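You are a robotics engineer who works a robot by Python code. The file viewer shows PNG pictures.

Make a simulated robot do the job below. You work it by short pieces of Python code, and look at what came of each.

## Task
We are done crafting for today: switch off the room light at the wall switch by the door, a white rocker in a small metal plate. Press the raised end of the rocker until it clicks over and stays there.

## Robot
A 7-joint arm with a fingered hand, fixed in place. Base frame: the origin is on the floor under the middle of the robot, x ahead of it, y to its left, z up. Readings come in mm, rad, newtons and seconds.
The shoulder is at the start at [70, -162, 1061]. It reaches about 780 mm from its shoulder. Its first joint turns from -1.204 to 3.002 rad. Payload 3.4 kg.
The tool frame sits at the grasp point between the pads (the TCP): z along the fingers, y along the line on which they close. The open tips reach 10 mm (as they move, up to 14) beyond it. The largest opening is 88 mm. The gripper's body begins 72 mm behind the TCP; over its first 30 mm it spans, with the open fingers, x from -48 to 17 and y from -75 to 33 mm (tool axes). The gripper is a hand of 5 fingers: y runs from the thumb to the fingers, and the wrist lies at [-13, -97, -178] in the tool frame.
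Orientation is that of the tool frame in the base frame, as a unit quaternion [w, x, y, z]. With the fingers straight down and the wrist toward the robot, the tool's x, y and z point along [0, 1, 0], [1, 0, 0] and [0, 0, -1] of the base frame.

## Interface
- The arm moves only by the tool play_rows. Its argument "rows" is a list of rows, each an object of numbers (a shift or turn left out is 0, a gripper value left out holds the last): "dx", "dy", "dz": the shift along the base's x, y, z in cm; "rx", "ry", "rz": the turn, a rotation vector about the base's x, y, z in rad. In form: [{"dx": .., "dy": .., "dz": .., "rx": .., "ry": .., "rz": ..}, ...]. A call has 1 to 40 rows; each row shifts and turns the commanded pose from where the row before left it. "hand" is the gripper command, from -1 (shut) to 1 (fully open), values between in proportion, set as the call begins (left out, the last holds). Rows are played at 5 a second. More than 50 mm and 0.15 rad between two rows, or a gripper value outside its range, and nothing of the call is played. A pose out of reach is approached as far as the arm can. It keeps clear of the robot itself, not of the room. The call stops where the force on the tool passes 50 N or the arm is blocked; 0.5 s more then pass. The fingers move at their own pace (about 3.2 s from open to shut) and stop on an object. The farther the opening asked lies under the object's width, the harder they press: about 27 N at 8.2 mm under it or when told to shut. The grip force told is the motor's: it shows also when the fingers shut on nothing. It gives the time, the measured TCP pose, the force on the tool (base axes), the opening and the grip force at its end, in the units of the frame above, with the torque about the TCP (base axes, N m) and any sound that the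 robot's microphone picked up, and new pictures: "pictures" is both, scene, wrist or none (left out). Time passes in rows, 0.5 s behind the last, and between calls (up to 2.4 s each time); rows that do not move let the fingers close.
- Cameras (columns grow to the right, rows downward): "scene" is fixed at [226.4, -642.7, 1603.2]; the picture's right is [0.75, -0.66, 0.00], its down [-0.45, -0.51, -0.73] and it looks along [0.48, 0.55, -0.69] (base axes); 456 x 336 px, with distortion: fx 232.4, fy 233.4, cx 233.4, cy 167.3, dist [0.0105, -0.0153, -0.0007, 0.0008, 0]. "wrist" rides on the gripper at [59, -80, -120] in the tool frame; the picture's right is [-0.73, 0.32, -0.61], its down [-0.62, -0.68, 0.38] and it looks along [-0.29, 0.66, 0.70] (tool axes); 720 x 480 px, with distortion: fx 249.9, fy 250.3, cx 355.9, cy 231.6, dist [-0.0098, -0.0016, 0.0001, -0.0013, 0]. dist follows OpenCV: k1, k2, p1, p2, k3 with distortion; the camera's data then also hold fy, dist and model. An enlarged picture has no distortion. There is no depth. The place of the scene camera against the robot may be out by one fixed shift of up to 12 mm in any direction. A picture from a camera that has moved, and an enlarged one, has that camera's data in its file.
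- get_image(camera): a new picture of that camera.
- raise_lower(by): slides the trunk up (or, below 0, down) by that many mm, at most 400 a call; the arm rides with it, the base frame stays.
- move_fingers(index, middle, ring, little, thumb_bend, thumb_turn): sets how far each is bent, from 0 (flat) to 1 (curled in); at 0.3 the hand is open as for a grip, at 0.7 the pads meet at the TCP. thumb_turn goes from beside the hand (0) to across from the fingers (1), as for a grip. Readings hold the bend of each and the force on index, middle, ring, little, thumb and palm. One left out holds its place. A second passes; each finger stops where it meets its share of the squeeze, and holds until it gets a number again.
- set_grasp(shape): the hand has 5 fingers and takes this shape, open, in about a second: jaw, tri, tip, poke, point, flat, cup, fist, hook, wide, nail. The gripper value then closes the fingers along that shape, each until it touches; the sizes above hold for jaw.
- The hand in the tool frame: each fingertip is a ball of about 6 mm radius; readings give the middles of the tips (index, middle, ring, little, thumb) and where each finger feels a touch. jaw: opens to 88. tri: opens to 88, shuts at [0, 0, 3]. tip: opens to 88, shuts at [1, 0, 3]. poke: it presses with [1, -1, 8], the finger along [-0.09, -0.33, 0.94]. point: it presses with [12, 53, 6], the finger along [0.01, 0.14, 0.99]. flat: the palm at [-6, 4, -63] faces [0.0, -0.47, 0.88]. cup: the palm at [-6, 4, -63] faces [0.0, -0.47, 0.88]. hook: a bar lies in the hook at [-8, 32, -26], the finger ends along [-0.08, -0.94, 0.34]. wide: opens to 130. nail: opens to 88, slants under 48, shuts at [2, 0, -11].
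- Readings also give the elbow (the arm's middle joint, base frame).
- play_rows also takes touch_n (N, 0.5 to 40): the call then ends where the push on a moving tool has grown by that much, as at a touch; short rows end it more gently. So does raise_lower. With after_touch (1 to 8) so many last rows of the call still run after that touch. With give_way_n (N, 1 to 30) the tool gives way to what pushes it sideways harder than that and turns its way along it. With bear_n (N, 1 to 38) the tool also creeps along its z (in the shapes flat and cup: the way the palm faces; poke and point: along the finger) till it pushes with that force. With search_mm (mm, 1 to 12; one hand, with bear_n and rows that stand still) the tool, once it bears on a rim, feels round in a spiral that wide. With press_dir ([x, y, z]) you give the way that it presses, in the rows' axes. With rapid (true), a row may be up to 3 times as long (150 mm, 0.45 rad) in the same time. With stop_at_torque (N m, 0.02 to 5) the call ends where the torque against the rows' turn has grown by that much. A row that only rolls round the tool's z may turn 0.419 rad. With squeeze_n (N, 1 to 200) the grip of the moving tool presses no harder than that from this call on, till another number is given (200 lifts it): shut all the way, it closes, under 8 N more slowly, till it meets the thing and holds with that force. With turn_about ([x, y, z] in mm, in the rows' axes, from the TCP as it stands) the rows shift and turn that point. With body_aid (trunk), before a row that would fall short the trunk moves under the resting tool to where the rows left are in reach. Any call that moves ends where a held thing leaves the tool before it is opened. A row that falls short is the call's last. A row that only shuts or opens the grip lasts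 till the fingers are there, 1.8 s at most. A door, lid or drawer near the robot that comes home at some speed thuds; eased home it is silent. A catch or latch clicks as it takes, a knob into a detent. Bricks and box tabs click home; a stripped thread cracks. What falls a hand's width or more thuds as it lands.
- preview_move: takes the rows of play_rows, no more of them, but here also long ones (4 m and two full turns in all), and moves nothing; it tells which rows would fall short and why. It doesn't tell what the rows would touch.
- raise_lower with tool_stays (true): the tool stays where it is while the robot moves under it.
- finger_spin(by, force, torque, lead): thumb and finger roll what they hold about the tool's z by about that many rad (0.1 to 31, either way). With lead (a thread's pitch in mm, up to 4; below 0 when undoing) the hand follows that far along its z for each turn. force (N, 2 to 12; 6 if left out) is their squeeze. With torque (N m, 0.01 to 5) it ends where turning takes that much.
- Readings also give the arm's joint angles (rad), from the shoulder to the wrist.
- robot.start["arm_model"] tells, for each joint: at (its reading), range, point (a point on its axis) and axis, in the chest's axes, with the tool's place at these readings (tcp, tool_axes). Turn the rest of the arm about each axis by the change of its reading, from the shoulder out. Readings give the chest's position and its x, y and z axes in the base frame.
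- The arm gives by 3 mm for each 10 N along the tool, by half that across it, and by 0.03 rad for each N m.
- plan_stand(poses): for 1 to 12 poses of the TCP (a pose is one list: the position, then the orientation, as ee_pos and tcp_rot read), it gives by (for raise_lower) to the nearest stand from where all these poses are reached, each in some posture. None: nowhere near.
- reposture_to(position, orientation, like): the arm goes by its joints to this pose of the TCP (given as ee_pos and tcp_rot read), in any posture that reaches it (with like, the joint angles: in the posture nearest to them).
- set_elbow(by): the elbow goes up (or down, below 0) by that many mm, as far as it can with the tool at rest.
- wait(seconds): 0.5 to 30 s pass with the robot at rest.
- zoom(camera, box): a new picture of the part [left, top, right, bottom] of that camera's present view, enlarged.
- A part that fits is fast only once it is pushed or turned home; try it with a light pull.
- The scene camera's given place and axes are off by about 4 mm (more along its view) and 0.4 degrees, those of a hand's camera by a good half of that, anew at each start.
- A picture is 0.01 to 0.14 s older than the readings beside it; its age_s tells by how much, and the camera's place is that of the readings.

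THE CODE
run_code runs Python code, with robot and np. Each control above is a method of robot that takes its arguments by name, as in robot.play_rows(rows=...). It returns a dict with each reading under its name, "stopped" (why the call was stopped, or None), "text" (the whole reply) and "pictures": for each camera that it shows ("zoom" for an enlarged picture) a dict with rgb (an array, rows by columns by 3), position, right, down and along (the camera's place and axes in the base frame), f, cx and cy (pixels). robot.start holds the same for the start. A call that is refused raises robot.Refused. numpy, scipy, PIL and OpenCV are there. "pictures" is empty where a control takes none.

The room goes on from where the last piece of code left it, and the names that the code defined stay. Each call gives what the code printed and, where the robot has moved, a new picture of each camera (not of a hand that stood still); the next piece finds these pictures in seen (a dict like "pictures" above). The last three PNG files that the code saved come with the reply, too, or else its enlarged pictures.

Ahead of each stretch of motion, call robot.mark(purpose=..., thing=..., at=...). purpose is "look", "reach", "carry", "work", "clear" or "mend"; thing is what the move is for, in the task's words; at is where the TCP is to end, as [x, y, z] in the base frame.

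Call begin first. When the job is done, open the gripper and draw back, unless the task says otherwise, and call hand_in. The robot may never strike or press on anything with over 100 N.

Request:
begin()

```text
The code runs in /workdir/runs/start0.
clock: 0.0
ee_pos: [377.8, 107.9, 1254.2]
tcp_rot: [-0.001, 0.707, 0.707, 0.0]
contact_force: [-0.5, -0.6, -0.2]
wrist_torque: [0.0, 0.02, 0.01]
opening: 87.7
finger_force: 0.0
shape: jaw
bend: [0.3, 0.3, 0.3, 0.3, 0.3, 0.97]
finger forces: [0.1, 0.0, 0.1, 0.0, 0.0, 0.1]
fingertips: [[4.8, 48.6, 1.5], [-9.5, 50.4, 3.7], [-22.9, 49.5, -0.7], [-35.9, 47.6, -16.1], [-0.4, -49.8, 0.9]]
joint angles: [2.925, -0.052, -2.061, 1.244, -0.723, 1.41, -2.101]
elbow: [151.6, -118.9, 1357.5]
trunk travel left (down, up): [-548.0, 392.0]
chest position: [-0.2, -0.5, 1061.2]
chest axes: [[1.0, 0.0, -0.0001], [0.0, 1.0, 0.0005], [0.0001, -0.0005, 1.0]]
at 0 s; pictures: scene, wrist
```

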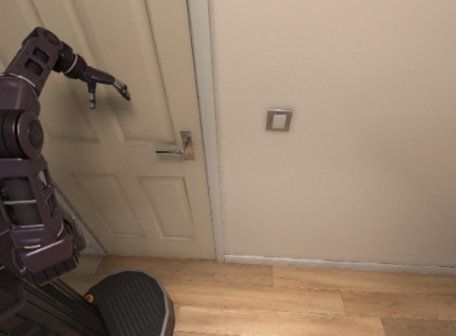

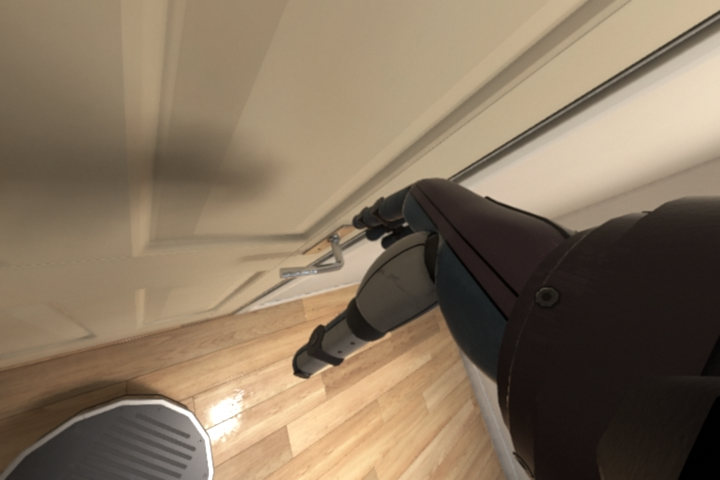

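```python
print({k:v for k,v in robot.start.items() if k not in('pictures','text')})
for k,p in robot.start['pictures'].items():
    print(k,{a:b for a,b in p.items() if a!='rgb'})
z=robot.zoom(camera='scene',box=[251,92,307,148])
print(z['text'])
print({a:b for a,b in z['pictures']['zoom'].items() if a!='rgb'}, z['pictures']['zoom']['rgb'].shape)
z2=robot.zoom(camera='scene',box=[0,0,456,336])
```

```text
{'stopped': None, 'clock': 0.0, 'ee_pos': [377.8, 107.9, 1254.2], 'tcp_rot': [-0.001, 0.707, 0.707, 0.0], 'contact_force': [-0.5, -0.6, -0.2], 'wrist_torque': [0.0, 0.02, 0.01], 'opening': 87.7, 'finger_force': 0.0, 'shape': 'jaw', 'bend': [0.3, 0.3, 0.3, 0.3, 0.3, 0.97], 'finger forces': [0.1, 0.0, 0.1, 0.0, 0.0, 0.1], 'fingertips': [[4.8, 48.6, 1.5], [-9.5, 50.4, 3.7], [-22.9, 49.5, -0.7], [-35.9, 47.6, -16.1], [-0.4, -49.8, 0.9]], 'joint angles': [2.925, -0.052, -2.061, 1.244, -0.723, 1.41, -2.101], 'elbow': [151.6, -118.9, 1357.5], 'trunk travel left (down, up)': [-548.0, 392.0], 'chest position': [-0.2, -0.5, 1061.2], 'chest axes': [[1.0, 0.0, -0.0001], [0.0, 1.0, 0.0005], [0.0001, -0.0005, 1.0]], 'arm_model': {'at': [2.92552, -0.05219, -2.06158, 1.24425, -0.72326, 1.40988, -2.10173], 'range': [[-1.15192, 2.96706], [-0.40143, 2.56563], [-2.56563, 2.56563], [0.03491, 2.51327], [-2.86234, 2.86234], [-1.41372, 1.41372], [-3.00197, 3.00197]], 'point': [[69.8, -94.6, 0.1], [69.8, -161.1, 0.1], [89.7, -156.2, 90.5], [148.8, -119.7, 297.3], [191.9, -55.3, 339.5], [279.8, 95.8, 370.4], [312.9, 95.8, 326.6]], 'axis': [[0.0, -1.0, 0.0005], [0.9768, -0.0001, -0.2143], [0.214, 0.0527, 0.9754], [-0.8667, 0.4708, 0.1647], [0.4954, 0.851, 0.1743], [-0.6882, 0.5069, -0.5191], [0.6026, 0.0008, -0.798]], 'slides': [False, False, False, False, False, False, False], 'tcp': [376.9, 108.6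, 192.7], 'tool_axes': [[0.0, 1.0, 0.001], [1.0, 0.0, 0.001], [0.001, 0.001, -1.0]]}}
scene {'position': array([ 226.4, -642.7, 1603.2]), 'right': array([ 0.7513, -0.66  ,  0.    ]), 'down': array([-0.4521, -0.5146, -0.7285]), 'along': array([ 0.4808,  0.5473, -0.685 ]), 'f': 232.4, 'cx': 233.4, 'cy': 167.3, 'fy': 233.4, 'dist': array([ 0.0105, -0.0153, -0.0007,  0.0008,  0.    ]), 'model': 'radial', 'age_s': 0.118}
wrist {'position': array([ 296.8,  167.4, 1374.6]), 'right': array([ 0.3214, -0.7272,  0.6064]), 'down': array([-0.6806, -0.6227, -0.386 ]), 'along': array([ 0.6584, -0.2887, -0.6952]), 'f': 249.9, 'cx': 355.9, 'cy': 231.6, 'fy': 250.3, 'dist': array([-0.0098, -0.0016,  0.0001, -0.0013,  0.    ]), 'model': 'radial', 'age_s': 0.04}
6.00 times; it has an f, cx and cy of its own
{'position': array([ 226.4, -642.7, 1603.2]), 'right': array([ 0.7513, -0.66  ,  0.    ]), 'down': array([-0.4521, -0.5146, -0.7285]), 'along': array([ 0.4808,  0.5473, -0.685 ]), 'f': 1393.6, 'cx': -45.0, 'cy': 448.9, 'age_s': 0.118} (334, 456, 3)
at 0 s; pictures: 002_zoom.png, 003_zoom.png
```

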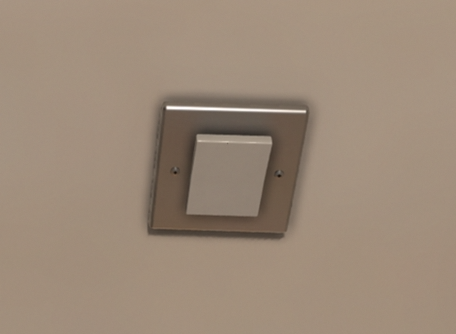

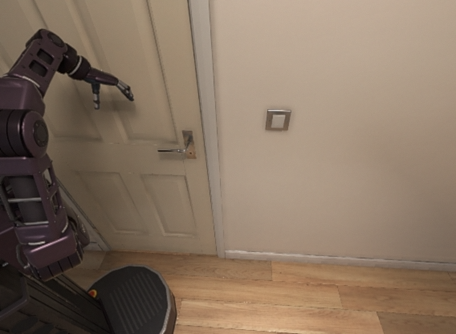

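```python
import cv2
from PIL import Image
zs=z['pictures']['zoom']
def ray(p,u,v):
    if 'dist' in p:
        K=np.array([[p['f'],0,p['cx']],[0,p.get('fy',p['f']),p['cy']],[0,0,1]])
        x,y=cv2.undistortPoints(np.array([[[u,v]]],float),K,np.array(p['dist']))[0,0]
    else:
        x=(u-p['cx'])/p['f'];y=(v-p['cy'])/p['f']
    d=x*np.array(p['right'])+y*np.array(p['down'])+np.array(p['along'])
    return np.array(p['position']),d/np.linalg.norm(d)
def onz(p,u,v,zz=0):
    o,d=ray(p,u,v);return o+d*(zz-o[2])/d[2]
S=robot.start['pictures']['scene'];W=robot.start['pictures']['wrist']
for uv in [(225,263),(455,275),(110,255),(215,259)]: print(onz(S,*uv))
for uv in [(235,314),(0,369),(350,287),(440,310),(505,470)]: print('w',onz(W,*uv))
za=robot.zoom(camera='scene',box=[200,220,320,310])['pictures']['zoom']
zb=robot.zoom(camera='scene',box=[336,220,456,310])['pictures']['zoom']
zc=robot.zoom(camera='scene',box=[145,115,225,175])['pictures']['zoom']
```

```text
[663.66596761 -55.39583779   0.        ]
[ 1777.90486698 -1152.05049906     0.        ]
[ 78.92226597 535.05702353   0.        ]
[628.70132395  13.51018183   0.        ]
w [639.33669464  -7.28141491   0.        ]
w [ 1.46214604e+02  4.91111206e+02 -2.27373675e-13]
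w [1161.61701509 -540.6011345     0.        ]
w [ 1540.07021721 -1473.23365425     0.        ]
w [  679.08981216 -2453.12463701     0.        ]
at 0 s; pictures: 004_zoom.png, 005_zoom.png, 006_zoom.png
```

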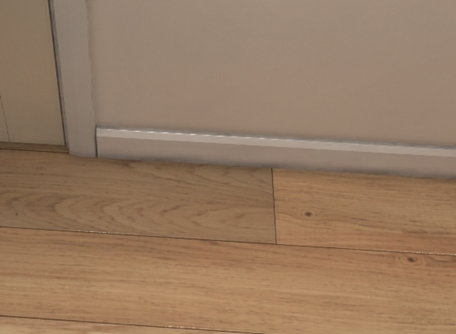

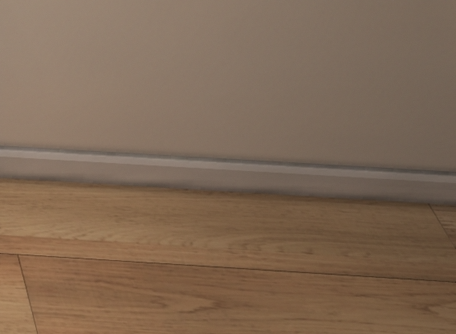

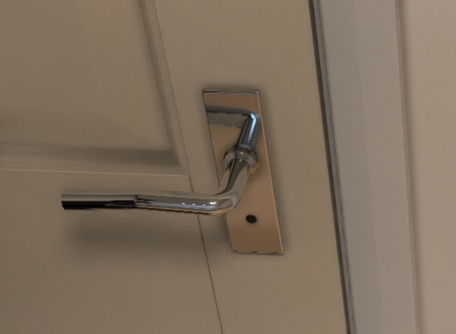

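```python
pts=[onz(za,98,158),onz(za,272,168),onz(za,450,179),onz(zb,5,179),onz(zb,230,192),onz(zb,430,203)]
P=np.array(pts);print(P.round())
c=P.mean(0);u,s,vt=np.linalg.svd(P-c);t=vt[0];t=t*np.sign(t[0]);n=np.array([-t[1],t[0],0]);print(t,n,P@n)
# plank lines
for a,b in [((0,228),(455,255)),((0,314),(300,333))]:
    A=onz(za,*a);B=onz(za,*b);print((B-A)/np.linalg.norm(B-A))
A=onz(za,0,228);B=onz(zb,455,283);print((B-A)/np.linalg.norm(B-A))
def onp(p,u,v,n,dd):
    o,d=ray(p,u,v);return o+d*(dd-o@n)/(d@n)
d0=(P@n).mean()
for dd in (d0,d0+10,d0+20):
    print(dd)
    for uv in [(165,109),(308,112),(285,234),(150,230),(197,141),(272,144),(258,216),(186,214)]:
        q=onp(zs,*uv,n,dd);print(uv,q.round(1),round(q@t,1))
zw=robot.zoom(camera='wrist',box=[265,205,385,295])['pictures']['zoom']
zw2=robot.zoom(camera='wrist',box=[420,60,720,280])['pictures']['zoom']
```

```text
[[  666.   -53.     0.]
 [  898.  -283.     0.]
 [ 1130.  -514.     0.]
 [ 1209.  -593.     0.]
 [ 1502.  -883.     0.]
 [ 1759. -1136.     0.]]
[ 0.71054248 -0.70365431  0.        ] [0.70365431 0.71054248 0.        ] [430.45877197 430.91201944 429.92020308 429.18935587 429.65806175
 431.10840627]
[ 7.12761681e-01 -7.01406292e-01  2.84840757e-16]
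[ 0.71284362 -0.70132301  0.        ]
[ 0.71022734 -0.70397239  0.        ]
430.2078030634303
(165, 109) [ 793.9 -180.7 1194.4] 691.2
(308, 112) [ 852.  -238.3 1195.3] 773.0
(285, 234) [ 852.3 -238.5 1111.2] 773.4
(150, 230) [ 793.4 -180.3 1110.7] 690.6
(197, 141) [ 808.7 -195.3 1174.1] 712.0
(272, 144) [ 839.8 -226.2 1173.7] 755.8
(258, 216) [ 839.2 -225.6 1123.6] 755.1
(186, 214) [ 808.2 -194.9 1123.3] 711.4
440.2078030634303
(165, 109) [ 801.7 -174.4 1188.8] 692.3
(308, 112) [ 860.6 -232.7 1189.7] 775.2
(285, 234) [ 860.9 -233.  1104.4] 775.6
(150, 230) [ 801.2 -173.9 1104. ] 691.7
(197, 141) [ 816.7 -189.2 1168.2] 713.4
(272, 144) [ 848.2 -220.4 1167.8] 757.8
(258, 216) [ 847.7 -219.9 1117. ] 757.0
(186, 214) [ 816.2 -188.7 1116.7] 712.7
450.2078030634303
(165, 109) [ 809.5 -168.  1183.2] 693.4
(308, 112) [ 869.2 -227.1 1184.1] 777.4
(285, 234) [ 869.5 -227.4 1097.6] 777.8
(150, 230) [ 809.  -167.5 1097.2] 692.7
(197, 141) [ 824.7 -183.1 1162.3] 714.8
(272, 144) [ 856.6 -214.7 1161.9] 759.7
(258, 216) [ 856.1 -214.2 1110.4] 759.0
(186, 214) [ 824.2 -182.6 1110.1] 714.1
at 0 s; pictures: 007_zoom.png, 008_zoom.png
```

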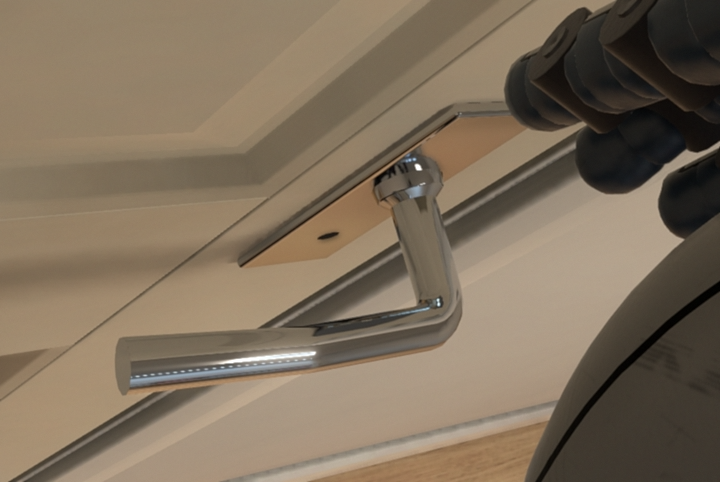

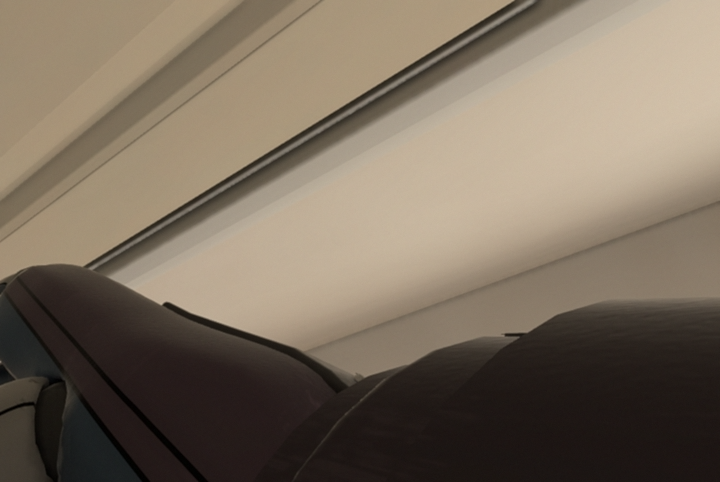

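```python
from scipy.spatial.transform import Rotation as Rot, Slerp
def q2R(q): return Rot.from_quat([q[1],q[2],q[3],q[0]])
def R2q(R):
    q=R.as_quat();return [float(q[3]),float(q[0]),float(q[1]),float(q[2])]
def tri(rs):
    A=np.zeros((3,3));b=np.zeros(3)
    for o,d in rs:
        M=np.eye(3)-np.outer(d,d);A+=M;b+=M@o
    p=np.linalg.solve(A,b)
    return p,[round(float(np.linalg.norm(np.cross(p-o,d))),1) for o,d in rs]
for a,b in [((251,218),(328,236)),((62,200),(123,366)),((232,252),(242,267))]:
    p,e=tri([ray(zc,*a),ray(zw,*b)]);print(p.round(1),e,'n',p@n,'t',p@t)
up=np.array([0,0,1.])
def Rtool(a,roll=0):
    a=np.radians(a)
    zz=np.cos(a)*n+np.sin(a)*t;yy=np.cos(a)*t-np.sin(a)*n
    R=Rot.from_matrix(np.c_[np.cross(yy,zz),yy,zz])
    return Rot.from_rotvec(n*np.radians(roll))*R
tipT=np.array([1,-1,8.])
def tcp_for(R,tt,nn,zz,tip=tipT): return tt*t+nn*n+zz*up-R.apply(tip)
p0=np.array(robot.start['ee_pos']);R0=q2R(robot.start['tcp_rot'])
for a in (10,19):
  for roll in (0,-20,-40):
    R=Rtool(a,roll)
    poses=[list(map(float,tcp_for(R,735,nn,1162)))+R2q(R) for nn in (360,420,445)]
    print(a,roll,R.as_matrix()[:,1].round(2),round((R*R0.inv()).magnitude(),2),robot.plan_stand(poses=poses)['text'])
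```

```text
[584.8  53.2 963.3] [2.0, 2.0] n 449.30218189578727 t 378.0948585397468
[ 466.8  101.3 1017.3] [0.1, 0.1] n 400.44612074881013 t 260.3783281859961
[571.7  67.2 928.2] [0.9, 0.9] n 450.0315240314067 t 358.8907354926962
10 0 [ 0.58 -0.82  0.  ] 1.78 by: None
10 -20 [ 0.54 -0.77  0.34] 1.71 by: None
10 -40 [ 0.41 -0.65  0.63] 1.69 by: None
19 0 [ 0.44 -0.9   0.  ] 1.85 by: None
19 -20 [ 0.4  -0.86  0.32] 1.81 by: None
19 -40 [ 0.29 -0.74  0.61] 1.81 by: None
at 0 s; pictures: scene, wrist
```

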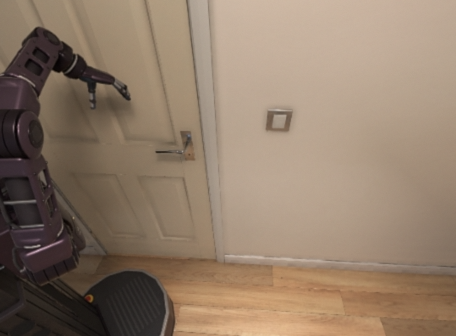

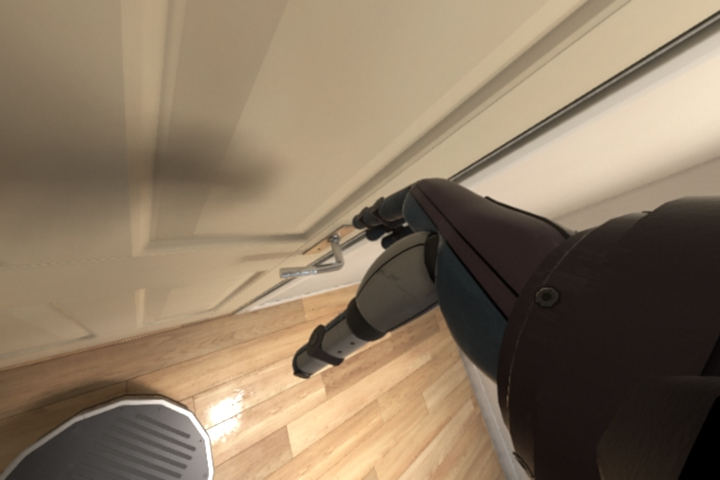

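```python
AM=robot.start['arm_model']
at=np.array(AM['at']);PT=np.array(AM['point']);AX=np.array(AM['axis']);AX/=np.linalg.norm(AX,axis=1)[:,None];RG=np.array(AM['range'])
chest=np.array(robot.start['chest position'])
def fk(q,chest=chest):
    R=np.eye(3);p=np.zeros(3);pts=[]
    for i in range(7):
        pts.append(R@PT[i]+p+chest)
        Ri=Rot.from_rotvec(AX[i]*(q[i]-at[i])).as_matrix()
        p=p+R@(PT[i]-Ri@PT[i]);R=R@Ri
    return R@np.array(AM['tcp'])+p+chest,R@np.array(AM['tool_axes']).T,np.array(pts)
for e in (0.035,0.2,0.3,0.4,0.6,0.8):
    q=at.copy();q[3]=e;_,_,pp=fk(q);print(e,np.linalg.norm(pp[5]-pp[1]))
p_,R_,pp=fk(at);print((pp-p_)@R_, AX[6]@R_)
tipP=np.array([12,53,6.]);wr=np.array([-13,-97,-178.])
sh=np.array([70,-162,1061.])
for name,tip,As in (('poke',tipT,(15,22,30)),('point',tipP,(-8,0,8,15))):
  for a in As:
    R=Rtool(a)
    out=[]
    for nn in (360,400,420,430,440,450,460):
        p=tcp_for(R,736,nn,1160,tip)
        out.append((nn,round(np.linalg.norm((p+R.apply(wr)-sh)[:2])),robot.plan_stand(poses=[list(map(float,p))+R2q(R)]).get('by')))
    print(name,a,out)
```

```text
0.035 570.9164494427574
0.2 572.868194174422
0.3 572.1674499634016
0.4 570.0465640602632
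0.6 561.569634090532
0.8 547.5239739416534
[[-203.3926 -307.2926  192.0897]
 [-269.8926 -307.2926  192.0232]
 [-264.9022 -287.3022  101.648 ]
 [-228.1954 -227.9954 -105.0564]
 [-163.7532 -184.8532 -147.1489]
 [ -12.6223  -96.9223 -177.8099]
 [ -12.6661  -63.8661 -133.9768]] [2.00006860e-06 6.01822643e-01 7.98630794e-01]
poke 15 [(360, 509, 100.0), (400, 532, 100.0), (420, 544, None), (430, 550, None), (440, 556, None), (450, 563, None), (460, 569, None)]
poke 22 [(360, 505, 100.0), (400, 529, 100.0), (420, 541, 100.0), (430, 548, None), (440, 555, None), (450, 561, None), (460, 568, None)]
poke 30 [(360, 505, 100.0), (400, 530, 100.0), (420, 544, None), (430, 551, None), (440, 558, None), (450, 565, None), (460, 572, None)]
point -8 [(360, 502, 0.0), (400, 521, 0.0), (420, 531, 0.0), (430, 536, 0.0), (440, 542, 100.0), (450, 547, None), (460, 553, None)]
point 0 [(360, 487, 100.0), (400, 508, 0.0), (420, 519, 0.0), (430, 525, 0.0), (440, 531, 0.0), (450, 537, 0.0), (460, 543, 100.0)]
point 8 [(360, 478, 100.0), (400, 501, 0.0), (420, 514, 0.0), (430, 520, 0.0), (440, 526, 0.0), (450, 533, 0.0), (460, 540, 100.0)]
point 15 [(360, 476, 100.0), (400, 501, 0.0), (420, 514, 0.0), (430, 521, 0.0), (440, 528, 0.0), (450, 535, 0.0), (460, 542, 100.0)]
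at 0 s; pictures: scene, wrist
```

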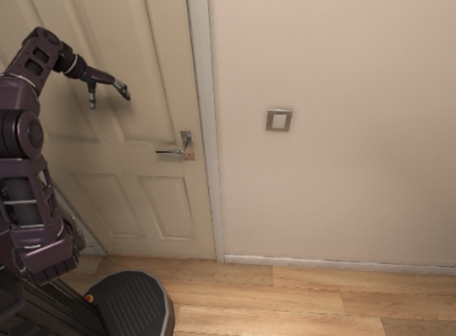

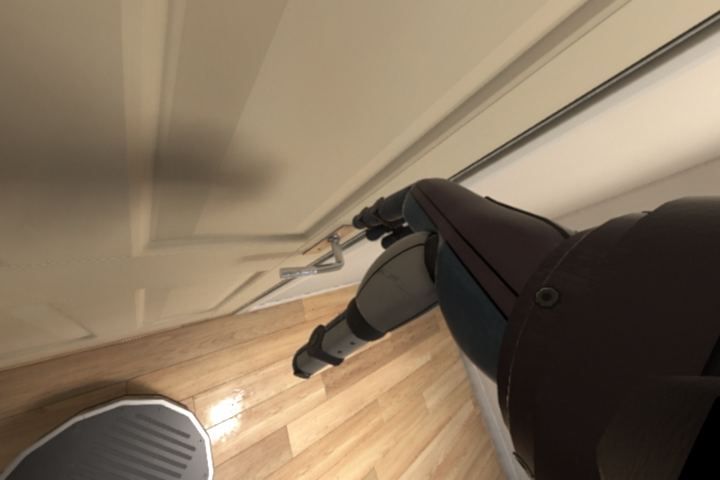

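```python
def mkrows(ps,Rs):
    rows=[]
    for i in range(1,len(ps)):
        d=(ps[i]-ps[i-1])/10;r=(Rs[i]*Rs[i-1].inv()).as_rotvec()
        rows.append(dict(dx=float(d[0]),dy=float(d[1]),dz=float(d[2]),rx=float(r[0]),ry=float(r[1]),rz=float(r[2])))
    return rows
def path(pa,Ra,pb,Rb,N,bow=np.zeros(3)):
    u=np.linspace(0,1,N+1);s=0.5*u+0.5*(3*u**2-2*u**3)
    sl=Slerp([0,1],Rot.concatenate([Ra,Rb]))
    return [pa+(pb-pa)*k+bow*4*k*(1-k) for k in s],[sl(min(1,k)) for k in s]
box=np.array([[x,y,z_] for x in(-48,23) for y in(-44,58) for z_ in(-109,6)]+[[59,-80,-120],[-13,-97,-178]])
for a,roll in ((-2,0),(-2,-15),(-2,-30),(-2,15)):
    R1=Rtool(a,roll);p1=tcp_for(R1,736,365,1160,tipP)
    ps,Rs=path(p0,R0,p1,R1,18,bow=-25*n)
    rows=mkrows(ps,Rs)
    print(a,roll,p1.round(),[int(((R.apply(box)+p)@n).max()) for p,R in zip(ps,Rs)])
    more=[dict(dx=float(n[0]),dy=float(n[1]))]*10
    r=robot.preview_move(rows=rows+more);print(r['text'])
```

```text
-2 0 [ 737. -227. 1148.] [399, 396, 393, 389, 385, 380, 376, 372, 368, 365, 363, 361, 360, 359, 360, 361, 362, 363, 365]
every row is in reach
fingertips at the last pose, as now bent (base frame): [[843.0, -188.0, 1153.0], [845.0, -188.0, 1139.0], [843.0, -190.0, 1125.0], [830.0, -200.0, 1112.0], [770.0, -121.0, 1148.0]]
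-2 -15 [ 740. -230. 1135.] [399, 396, 393, 389, 385, 381, 377, 373, 370, 367, 364, 362, 361, 361, 361, 361, 362, 364, 365]
every row is in reach
fingertips at the last pose, as now bent (base frame): [[845.0, -189.0, 1152.0], [849.0, -192.0, 1139.0], [849.0, -196.0, 1126.0], [839.0, -209.0, 1113.0], [775.0, -126.0, 1122.0]]
-2 -30 [ 746. -236. 1123.] [399, 397, 393, 390, 386, 382, 378, 375, 371, 368, 366, 364, 363, 362, 362, 362, 363, 364, 365]
every row is in reach
fingertips at the last pose, as now bent (base frame): [[846.0, -191.0, 1152.0], [853.0, -196.0, 1140.0], [856.0, -203.0, 1128.0], [848.0, -218.0, 1116.0], [784.0, -135.0, 1098.0]]
-2 15 [ 736. -226. 1162.] [399, 396, 392, 388, 384, 379, 375, 370, 367, 363, 361, 359, 358, 358, 358, 360, 361, 363, 365]
every row is in reach
fingertips at the last pose, as now bent (base frame): [[842.0, -187.0, 1154.0], [841.0, -184.0, 1140.0], [836.0, -184.0, 1127.0], [822.0, -192.0, 1115.0], [770.0, -122.0, 1175.0]]
at 0 s; pictures: scene, wrist
```

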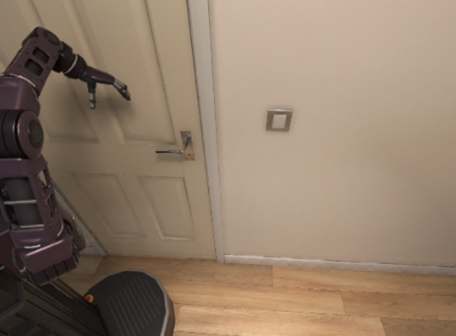

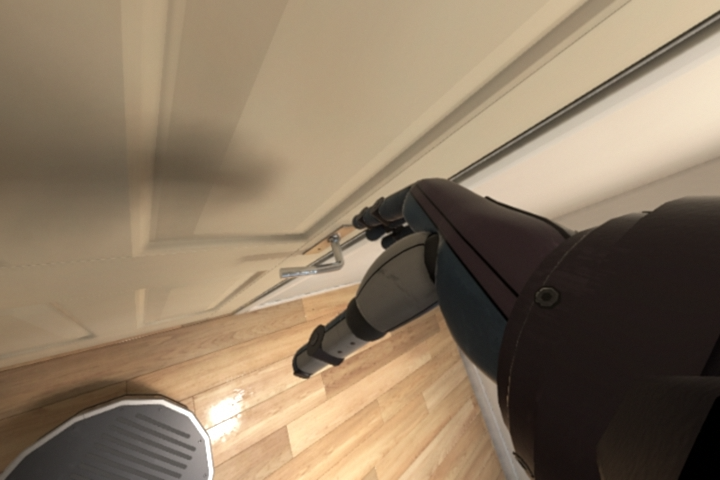

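```python
R1=Rtool(-3,0);p1=tcp_for(R1,736,365,1162,tipP)
ps,Rs=path(p0,R0,p1,R1,18,bow=-25*n)
rows=mkrows(ps,Rs)
pv=robot.preview_move(rows=rows+[dict(dx=float(n[0]),dy=float(n[1]))]*9);print(pv['text'])
assert 'every row is in reach' in pv['text']
robot.mark(purpose='reach',thing='raised end of the white rocker of the wall switch',at=[float(x) for x in p1])
r=robot.set_grasp(shape='point');print(r['text'])
r=robot.play_rows(rows=rows);print(r['text'])
```

```text
every row is in reach
fingertips at the last pose, as now bent (base frame): [[836.0, -195.0, 1155.0], [838.0, -195.0, 1141.0], [836.0, -197.0, 1127.0], [824.0, -208.0, 1114.0], [762.0, -130.0, 1150.0]]
clock: 1.6
ee_pos: [377.7, 107.9, 1254.2]
tcp_rot: [-0.001, 0.707, 0.707, 0.0]
contact_force: [-0.7, -0.6, 0.4]
wrist_torque: [-0.01, 0.0, -0.02]
opening: 0.0
finger_force: 0.1
shape: point
bend: [0.27, 0.97, 0.98, 0.96, 0.99, 0.59]
finger forces: [0.0, 0.0, 0.0, 0.0, 0.0, 0.1]
fingertips: [[12.0, 55.6, -0.6], [-7.3, -5.8, -43.9], [-20.8, -8.5, -50.3], [-31.6, -9.0, -51.1], [16.0, 27.7, -23.3]]
joint angles: [2.925, -0.052, -2.061, 1.244, -0.723, 1.41, -2.101]
elbow: [151.6, -118.9, 1357.5]
trunk travel left (down, up): [-548.0, 392.0]
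chest position: [-0.2, -0.4, 1061.2]
chest axes: [[1.0, 0.0, -0.0001], [0.0, 1.0, 0.0005], [0.0001, -0.0005, 1.0]]
clock: 6.3
ee_pos: [736.6, -227.0, 1149.5]
tcp_rot: [-0.288, 0.646, 0.287, 0.646]
contact_force: [0.2, 0.2, -0.7]
wrist_torque: [-0.02, -0.01, 0.0]
opening: 80.3
finger_force: 0.0
shape: point
bend: [0.29, 1.0, 1.0, 1.0, 0.98, 0.87]
finger forces: [0.0, 0.1, 0.1, 0.1, 0.1, 0.0]
fingertips: [[10.6, 52.8, 0.2], [-7.4, -5.1, -48.4], [-20.6, -8.2, -53.5], [-31.0, -8.2, -55.7], [15.1, 25.1, -21.6]]
joint angles: [1.751, 0.831, -1.607, 1.243, -2.543, 0.258, -0.529]
elbow: [299.3, -367.3, 1101.0]
joints allow a turn about the tool's z of: [0.175, -1.222]
trunk travel left (down, up): [-548.0, 392.0]
chest position: [1.5, -2.2, 1060.8]
chest axes: [[1.0, 0.0, -0.0011], [0.0, 1.0, 0.0019], [0.0011, -0.0019, 1.0]]
at 6 s; pictures: scene, wrist
```

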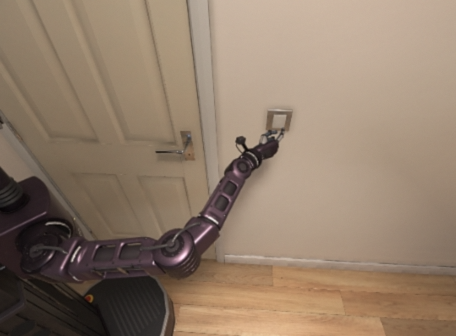

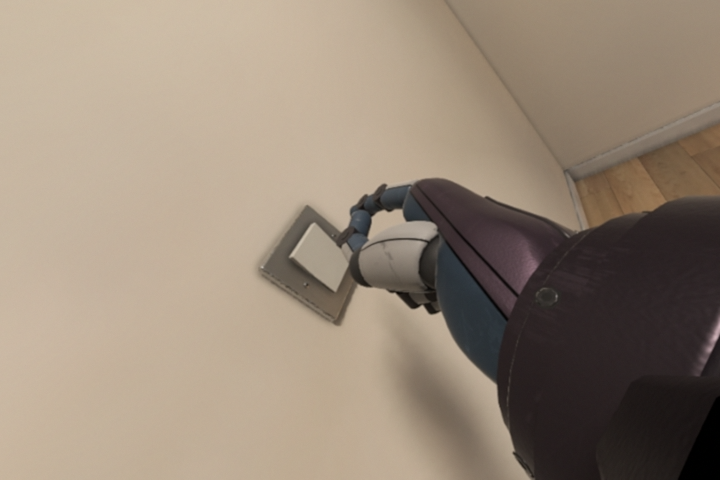

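```python
w1=robot.zoom(camera='wrist',box=[215,195,425,335])['pictures']['zoom']
w2=robot.zoom(camera='wrist',box=[260,215,380,295])['pictures']['zoom']
s1=robot.zoom(camera='scene',box=[235,102,311,158])['pictures']['zoom']
```

```text
at 6 s; pictures: 075_zoom.png, 076_zoom.png, 077_zoom.png
```

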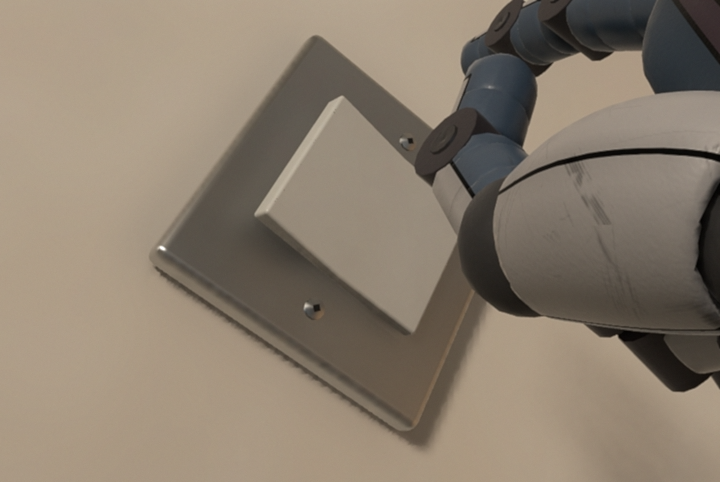

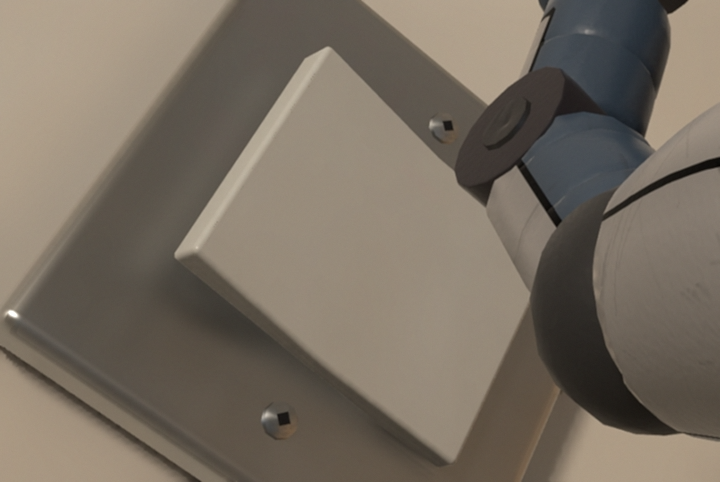

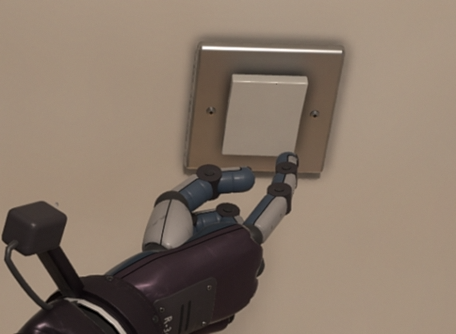

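```python
def tnz(p): return np.array([p@t,p@n,p[2]]).round(1)
def proj(c,p):
    d=p-c['position'];zz=d@c['along'];return np.array([c['cx']+c['f']*(d@c['right'])/zz,c['cy']+c['f']*(d@c['down'])/zz]).round(1)
pc=np.array(r['ee_pos']);Rc=q2R(r['tcp_rot'])
ti=pc+Rc.apply(r['fingertips'][0]);th=pc+Rc.apply(r['fingertips'][4])
print('index',tnz(ti),proj(s1,ti),proj(w1,ti));print('thumb',tnz(th),proj(s1,th),proj(w1,th));print('cam',tnz(w1['position']),proj(s1,w1['position']))
F={'screwL':((211,110),(281,420)),'screwR':((315,114),(445,127)),'TL':((232,82),(197,252)),'TR':((307,84),(330,49)),'BL':((223,153),(451,462))}
for k,(a,b) in F.items():
    p,e=tri([ray(s1,*a),ray(w2,*b)]);print(k,tnz(p),e)
for k,(a,b) in {'pTL':((201,49),(162,249)),'pTR':((342,53),(319,39)),'pBL':((188,168),(414,424))}.items():
    p,e=tri([ray(s1,*a),ray(w1,*b)]);print(k,tnz(p),e)
```

```text
index [ 735.9  359.7 1160. ] [281.2 171.1] [502.   58.7]
thumb [ 709.2  336.6 1164.6] [236.9 186.7] [512.3  86.6]
cam [ 608.5  232.9 1207.6] [ 48.2 230.8]
screwL [ 704.2  449.6 1141.8] [0.5, 0.5]
screwR [ 766.9  446.7 1143.1] [0.4, 0.4]
TL [ 712.6  436.7 1169.7] [0.0, 0.0]
TR [ 756.6  436.2 1170.2] [0.1, 0.1]
BL [ 714.3  446.4 1113.4] [0.1, 0.1]
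pTL [ 693.2  448.1 1184.6] [0.1, 0.1]
pTR [ 776.2  447.5 1184.7] [0.4, 0.4]
pBL [ 694.   450.3 1098.8] [0.0, 0.0]
at 6 s; pictures: none, as the robot has not moved
```

```python
k2=w2['f']/w1['f']
for wo in ((0,0),(11,0)):
  print(wo)
  for k,(a,b) in F.items():
    p,e=tri([ray(s1,a[0]-6.5,a[1]+8),ray(w2,b[0]+wo[0]*k2,b[1]+wo[1]*k2)]);print(k,tnz(p),e)
w3=robot.zoom(camera='wrist',box=[310,170,430,250])['pictures']['zoom']
print(proj(w3,ti),proj(w3,th))
```

```text
(0, 0)
screwL [ 698.7  435.6 1145.4] [0.3, 0.3]
screwR [ 761.2  437.5 1144.6] [1.0, 1.0]
TL [ 707.5  425.7 1171.3] [0.6, 0.6]
TR [ 751.3  427.5 1170.9] [1.0, 1.0]
BL [ 708.4  432.3 1118.3] [1.3, 1.3]
(11, 0)
screwL [ 699.6  436.4 1143.7] [1.0, 1.0]
screwR [ 761.9  436.8 1143.3] [0.7, 0.7]
TL [ 708.5  426.3 1169.8] [0.7, 0.7]
TR [ 752.2  427.3 1169.5] [0.5, 0.5]
BL [ 709.1  431.9 1116.9] [0.2, 0.2]
[308.6 251.3] [326.8 300.1]
at 6 s; pictures: 078_zoom.png
```

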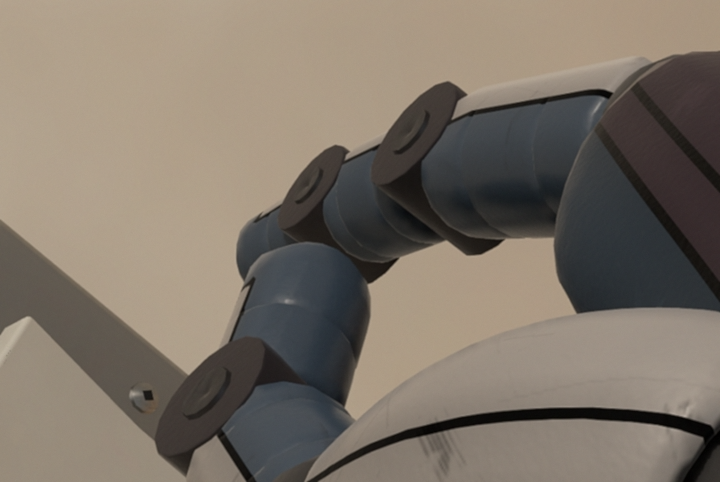

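```python
tipC=np.array(r['fingertips'][0])
p2=tcp_for(Rc,731,411,1160.5,tipC)
ps,Rs=path(pc,Rc,p2,Rc,5)
robot.mark(purpose='reach',thing='raised end of the white rocker of the wall switch',at=[float(x) for x in p2])
r=robot.play_rows(rows=mkrows(ps,Rs))
def tipnow(r): return tnz(np.array(r['ee_pos'])+q2R(r['tcp_rot']).apply(r['fingertips'][0]))
print(r['stopped'],r['contact_force'],tipnow(r))
if r['stopped'] is None and np.linalg.norm(r['contact_force'])<2.5:
    robot.mark(purpose='work',thing='press the raised end of the rocker until it clicks over',at=[float(x) for x in p2+19*n])
    r=robot.play_rows(rows=[dict(dx=float(.15*n[0]),dy=float(.15*n[1]))]*20,touch_n=7)
    print(r['text'],tipnow(r))
```

```text
None [-0.2, -0.1, -0.2] [ 729.7  411.1 1160.9]
clock: 11.5
ee_pos: [783.8, -176.4, 1150.9]
tcp_rot: [-0.285, 0.647, 0.281, 0.649]
contact_force: [-3.2, -3.2, -0.2]
wrist_torque: [0.01, 0.03, -0.23]
opening: 0.1
finger_force: 0.0
shape: point
bend: [0.29, 1.0, 1.0, 1.0, 0.98, 0.87]
finger forces: [4.1, 0.1, 0.0, 0.0, 0.1, 0.1]
fingertips: [[12.0, 53.2, 0.0], [-7.4, -5.1, -48.4], [-20.6, -8.2, -53.5], [-31.0, -8.2, -55.7], [15.1, 25.1, -21.6]]
touch: [[9.1, 57.2, 3.5], -, -, -, -]
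joint angles: [1.724, 0.585, -1.59, 0.965, -2.525, 0.237, -0.557]
elbow: [342.5, -309.3, 1100.9]
joints allow a turn about the tool's z of: [0.0, -0.175]
trunk travel left (down, up): [-548.0, 392.0]
chest position: [1.4, -3.6, 1061.1]
chest axes: [[1.0, 0.0001, -0.0006], [-0.0001, 1.0, 0.0025], [0.0006, -0.0025, 1.0]]
heard: click
stopped in row 17: the force on the tool changed by as much as was asked; the commanded pose now lies on the row's line, as far along as the tool got [ 734.3  427.9 1162.7]
at 11 s; pictures: scene, wrist
```

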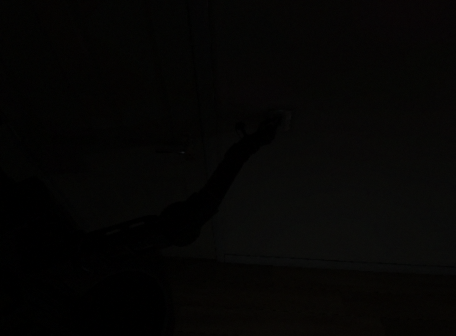

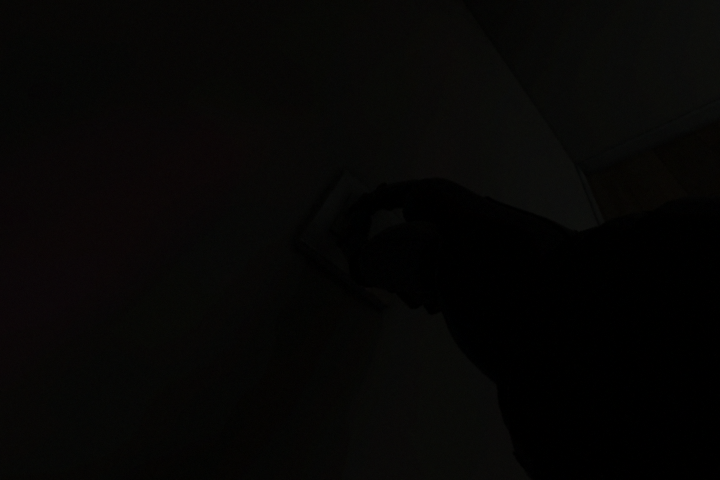

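```python
pc=np.array(r['ee_pos']);Rc=q2R(r['tcp_rot'])
p3=pc-130*n
ps,Rs=path(pc,Rc,p3,Rc,7);rows=mkrows(ps,Rs)
pv=robot.preview_move(rows=rows);print(pv['text'])
assert 'every row is in reach' in pv['text']
robot.mark(purpose='clear',thing='wall switch',at=[float(x) for x in p3])
r=robot.play_rows(rows=rows,hand=1);print(r['text'])
r=robot.set_grasp(shape='jaw');print(r['text'])
e1=robot.zoom(camera='scene',box=[251,92,307,148])['pictures']['zoom']
wv=robot.get_image(camera='wrist')['pictures']['wrist']
u,v=proj(wv,731*t+435*n+1143*up)
e2=robot.zoom(camera='wrist',box=[int(u-75),int(v-50),int(u+75),int(v+50)])['pictures']['zoom']
for nm,e in (('end_scene',e1),('end_wrist',e2)):
    a=cv2.GaussianBlur(e['rgb'].astype(np.float32),(0,0),1.2);a=a/np.percentile(a,99.7)*230
    Image.fromarray(a.clip(0,255).astype(np.uint8)).save(nm+'.png')
```

```text
every row is in reach
fingertips at the last pose, as now bent (base frame): [[730.0, -301.0, 1162.0], [655.0, -298.0, 1142.0], [650.0, -300.0, 1129.0], [648.0, -302.0, 1119.0], [695.0, -299.0, 1165.0]]
clock: 13.5
ee_pos: [691.1, -264.3, 1150.6]
tcp_rot: [-0.291, 0.645, 0.286, 0.646]
contact_force: [-0.1, 0.6, 0.6]
wrist_torque: [0.03, -0.04, -0.01]
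opening: 0.1
finger_force: 0.0
shape: point
bend: [0.29, 1.0, 1.0, 1.0, 0.98, 0.87]
finger forces: [0.1, 0.0, 0.0, 0.0, 0.0, 0.0]
fingertips: [[11.3, 52.5, -0.4], [-7.4, -5.1, -48.4], [-20.6, -8.2, -53.5], [-31.0, -8.2, -55.7], [15.1, 25.1, -21.6]]
joint angles: [1.759, 1.018, -1.587, 1.433, -2.47, 0.276, -0.607]
elbow: [253.9, -410.1, 1097.7]
joints allow a turn about the tool's z of: [1.396, -1.571]
trunk travel left (down, up): [-548.0, 392.0]
chest position: [1.7, -3.2, 1061.1]
chest axes: [[1.0, 0.0, -0.001], [0.0, 1.0, 0.002], [0.001, -0.002, 1.0]]
clock: 14.4
ee_pos: [691.1, -264.6, 1150.4]
tcp_rot: [-0.291, 0.645, 0.286, 0.646]
contact_force: [0.5, -0.2, -0.3]
wrist_torque: [-0.01, -0.01, 0.03]
opening: 80.5
finger_force: 0.1
shape: jaw
bend: [0.3, 0.36, 0.38, 0.44, 0.33, 0.97]
finger forces: [0.0, 0.0, 0.0, 0.0, 0.1, 0.0]
fingertips: [[4.9, 50.2, 2.7], [-9.4, 42.9, 3.7], [-23.3, 40.5, 2.6], [-36.2, 38.4, -11.8], [1.6, -46.7, 1.6]]
joint angles: [1.759, 1.018, -1.587, 1.433, -2.47, 0.276, -0.607]
elbow: [253.9, -410.1, 1097.7]
trunk travel left (down, up): [-548.0, 392.0]
chest position: [1.7, -3.3, 1061.1]
chest axes: [[1.0, 0.0, -0.0009], [0.0, 1.0, 0.0021], [0.0009, -0.0021, 1.0]]
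at 14 s; pictures: scene, wrist, end_scene.png, end_wrist.png
```

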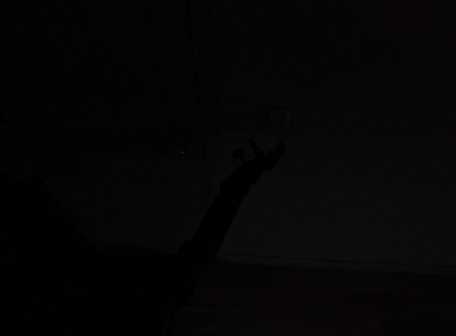

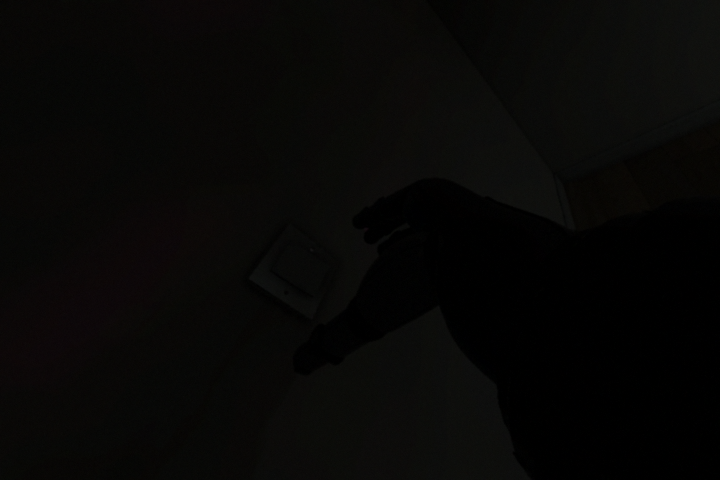

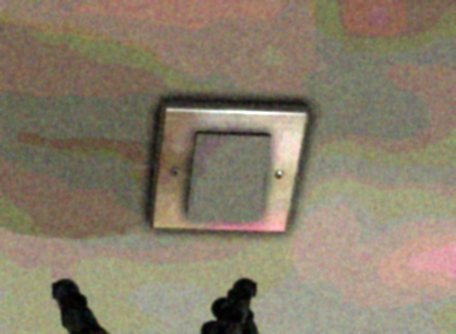

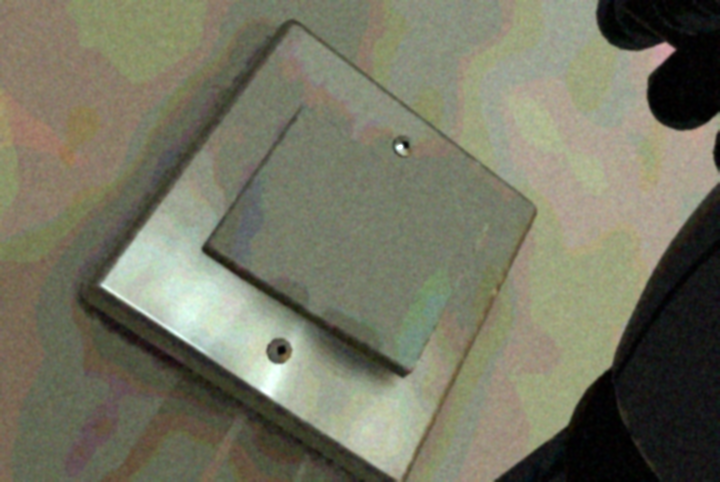

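Request:
hand_in()

```text
Handed in.
```

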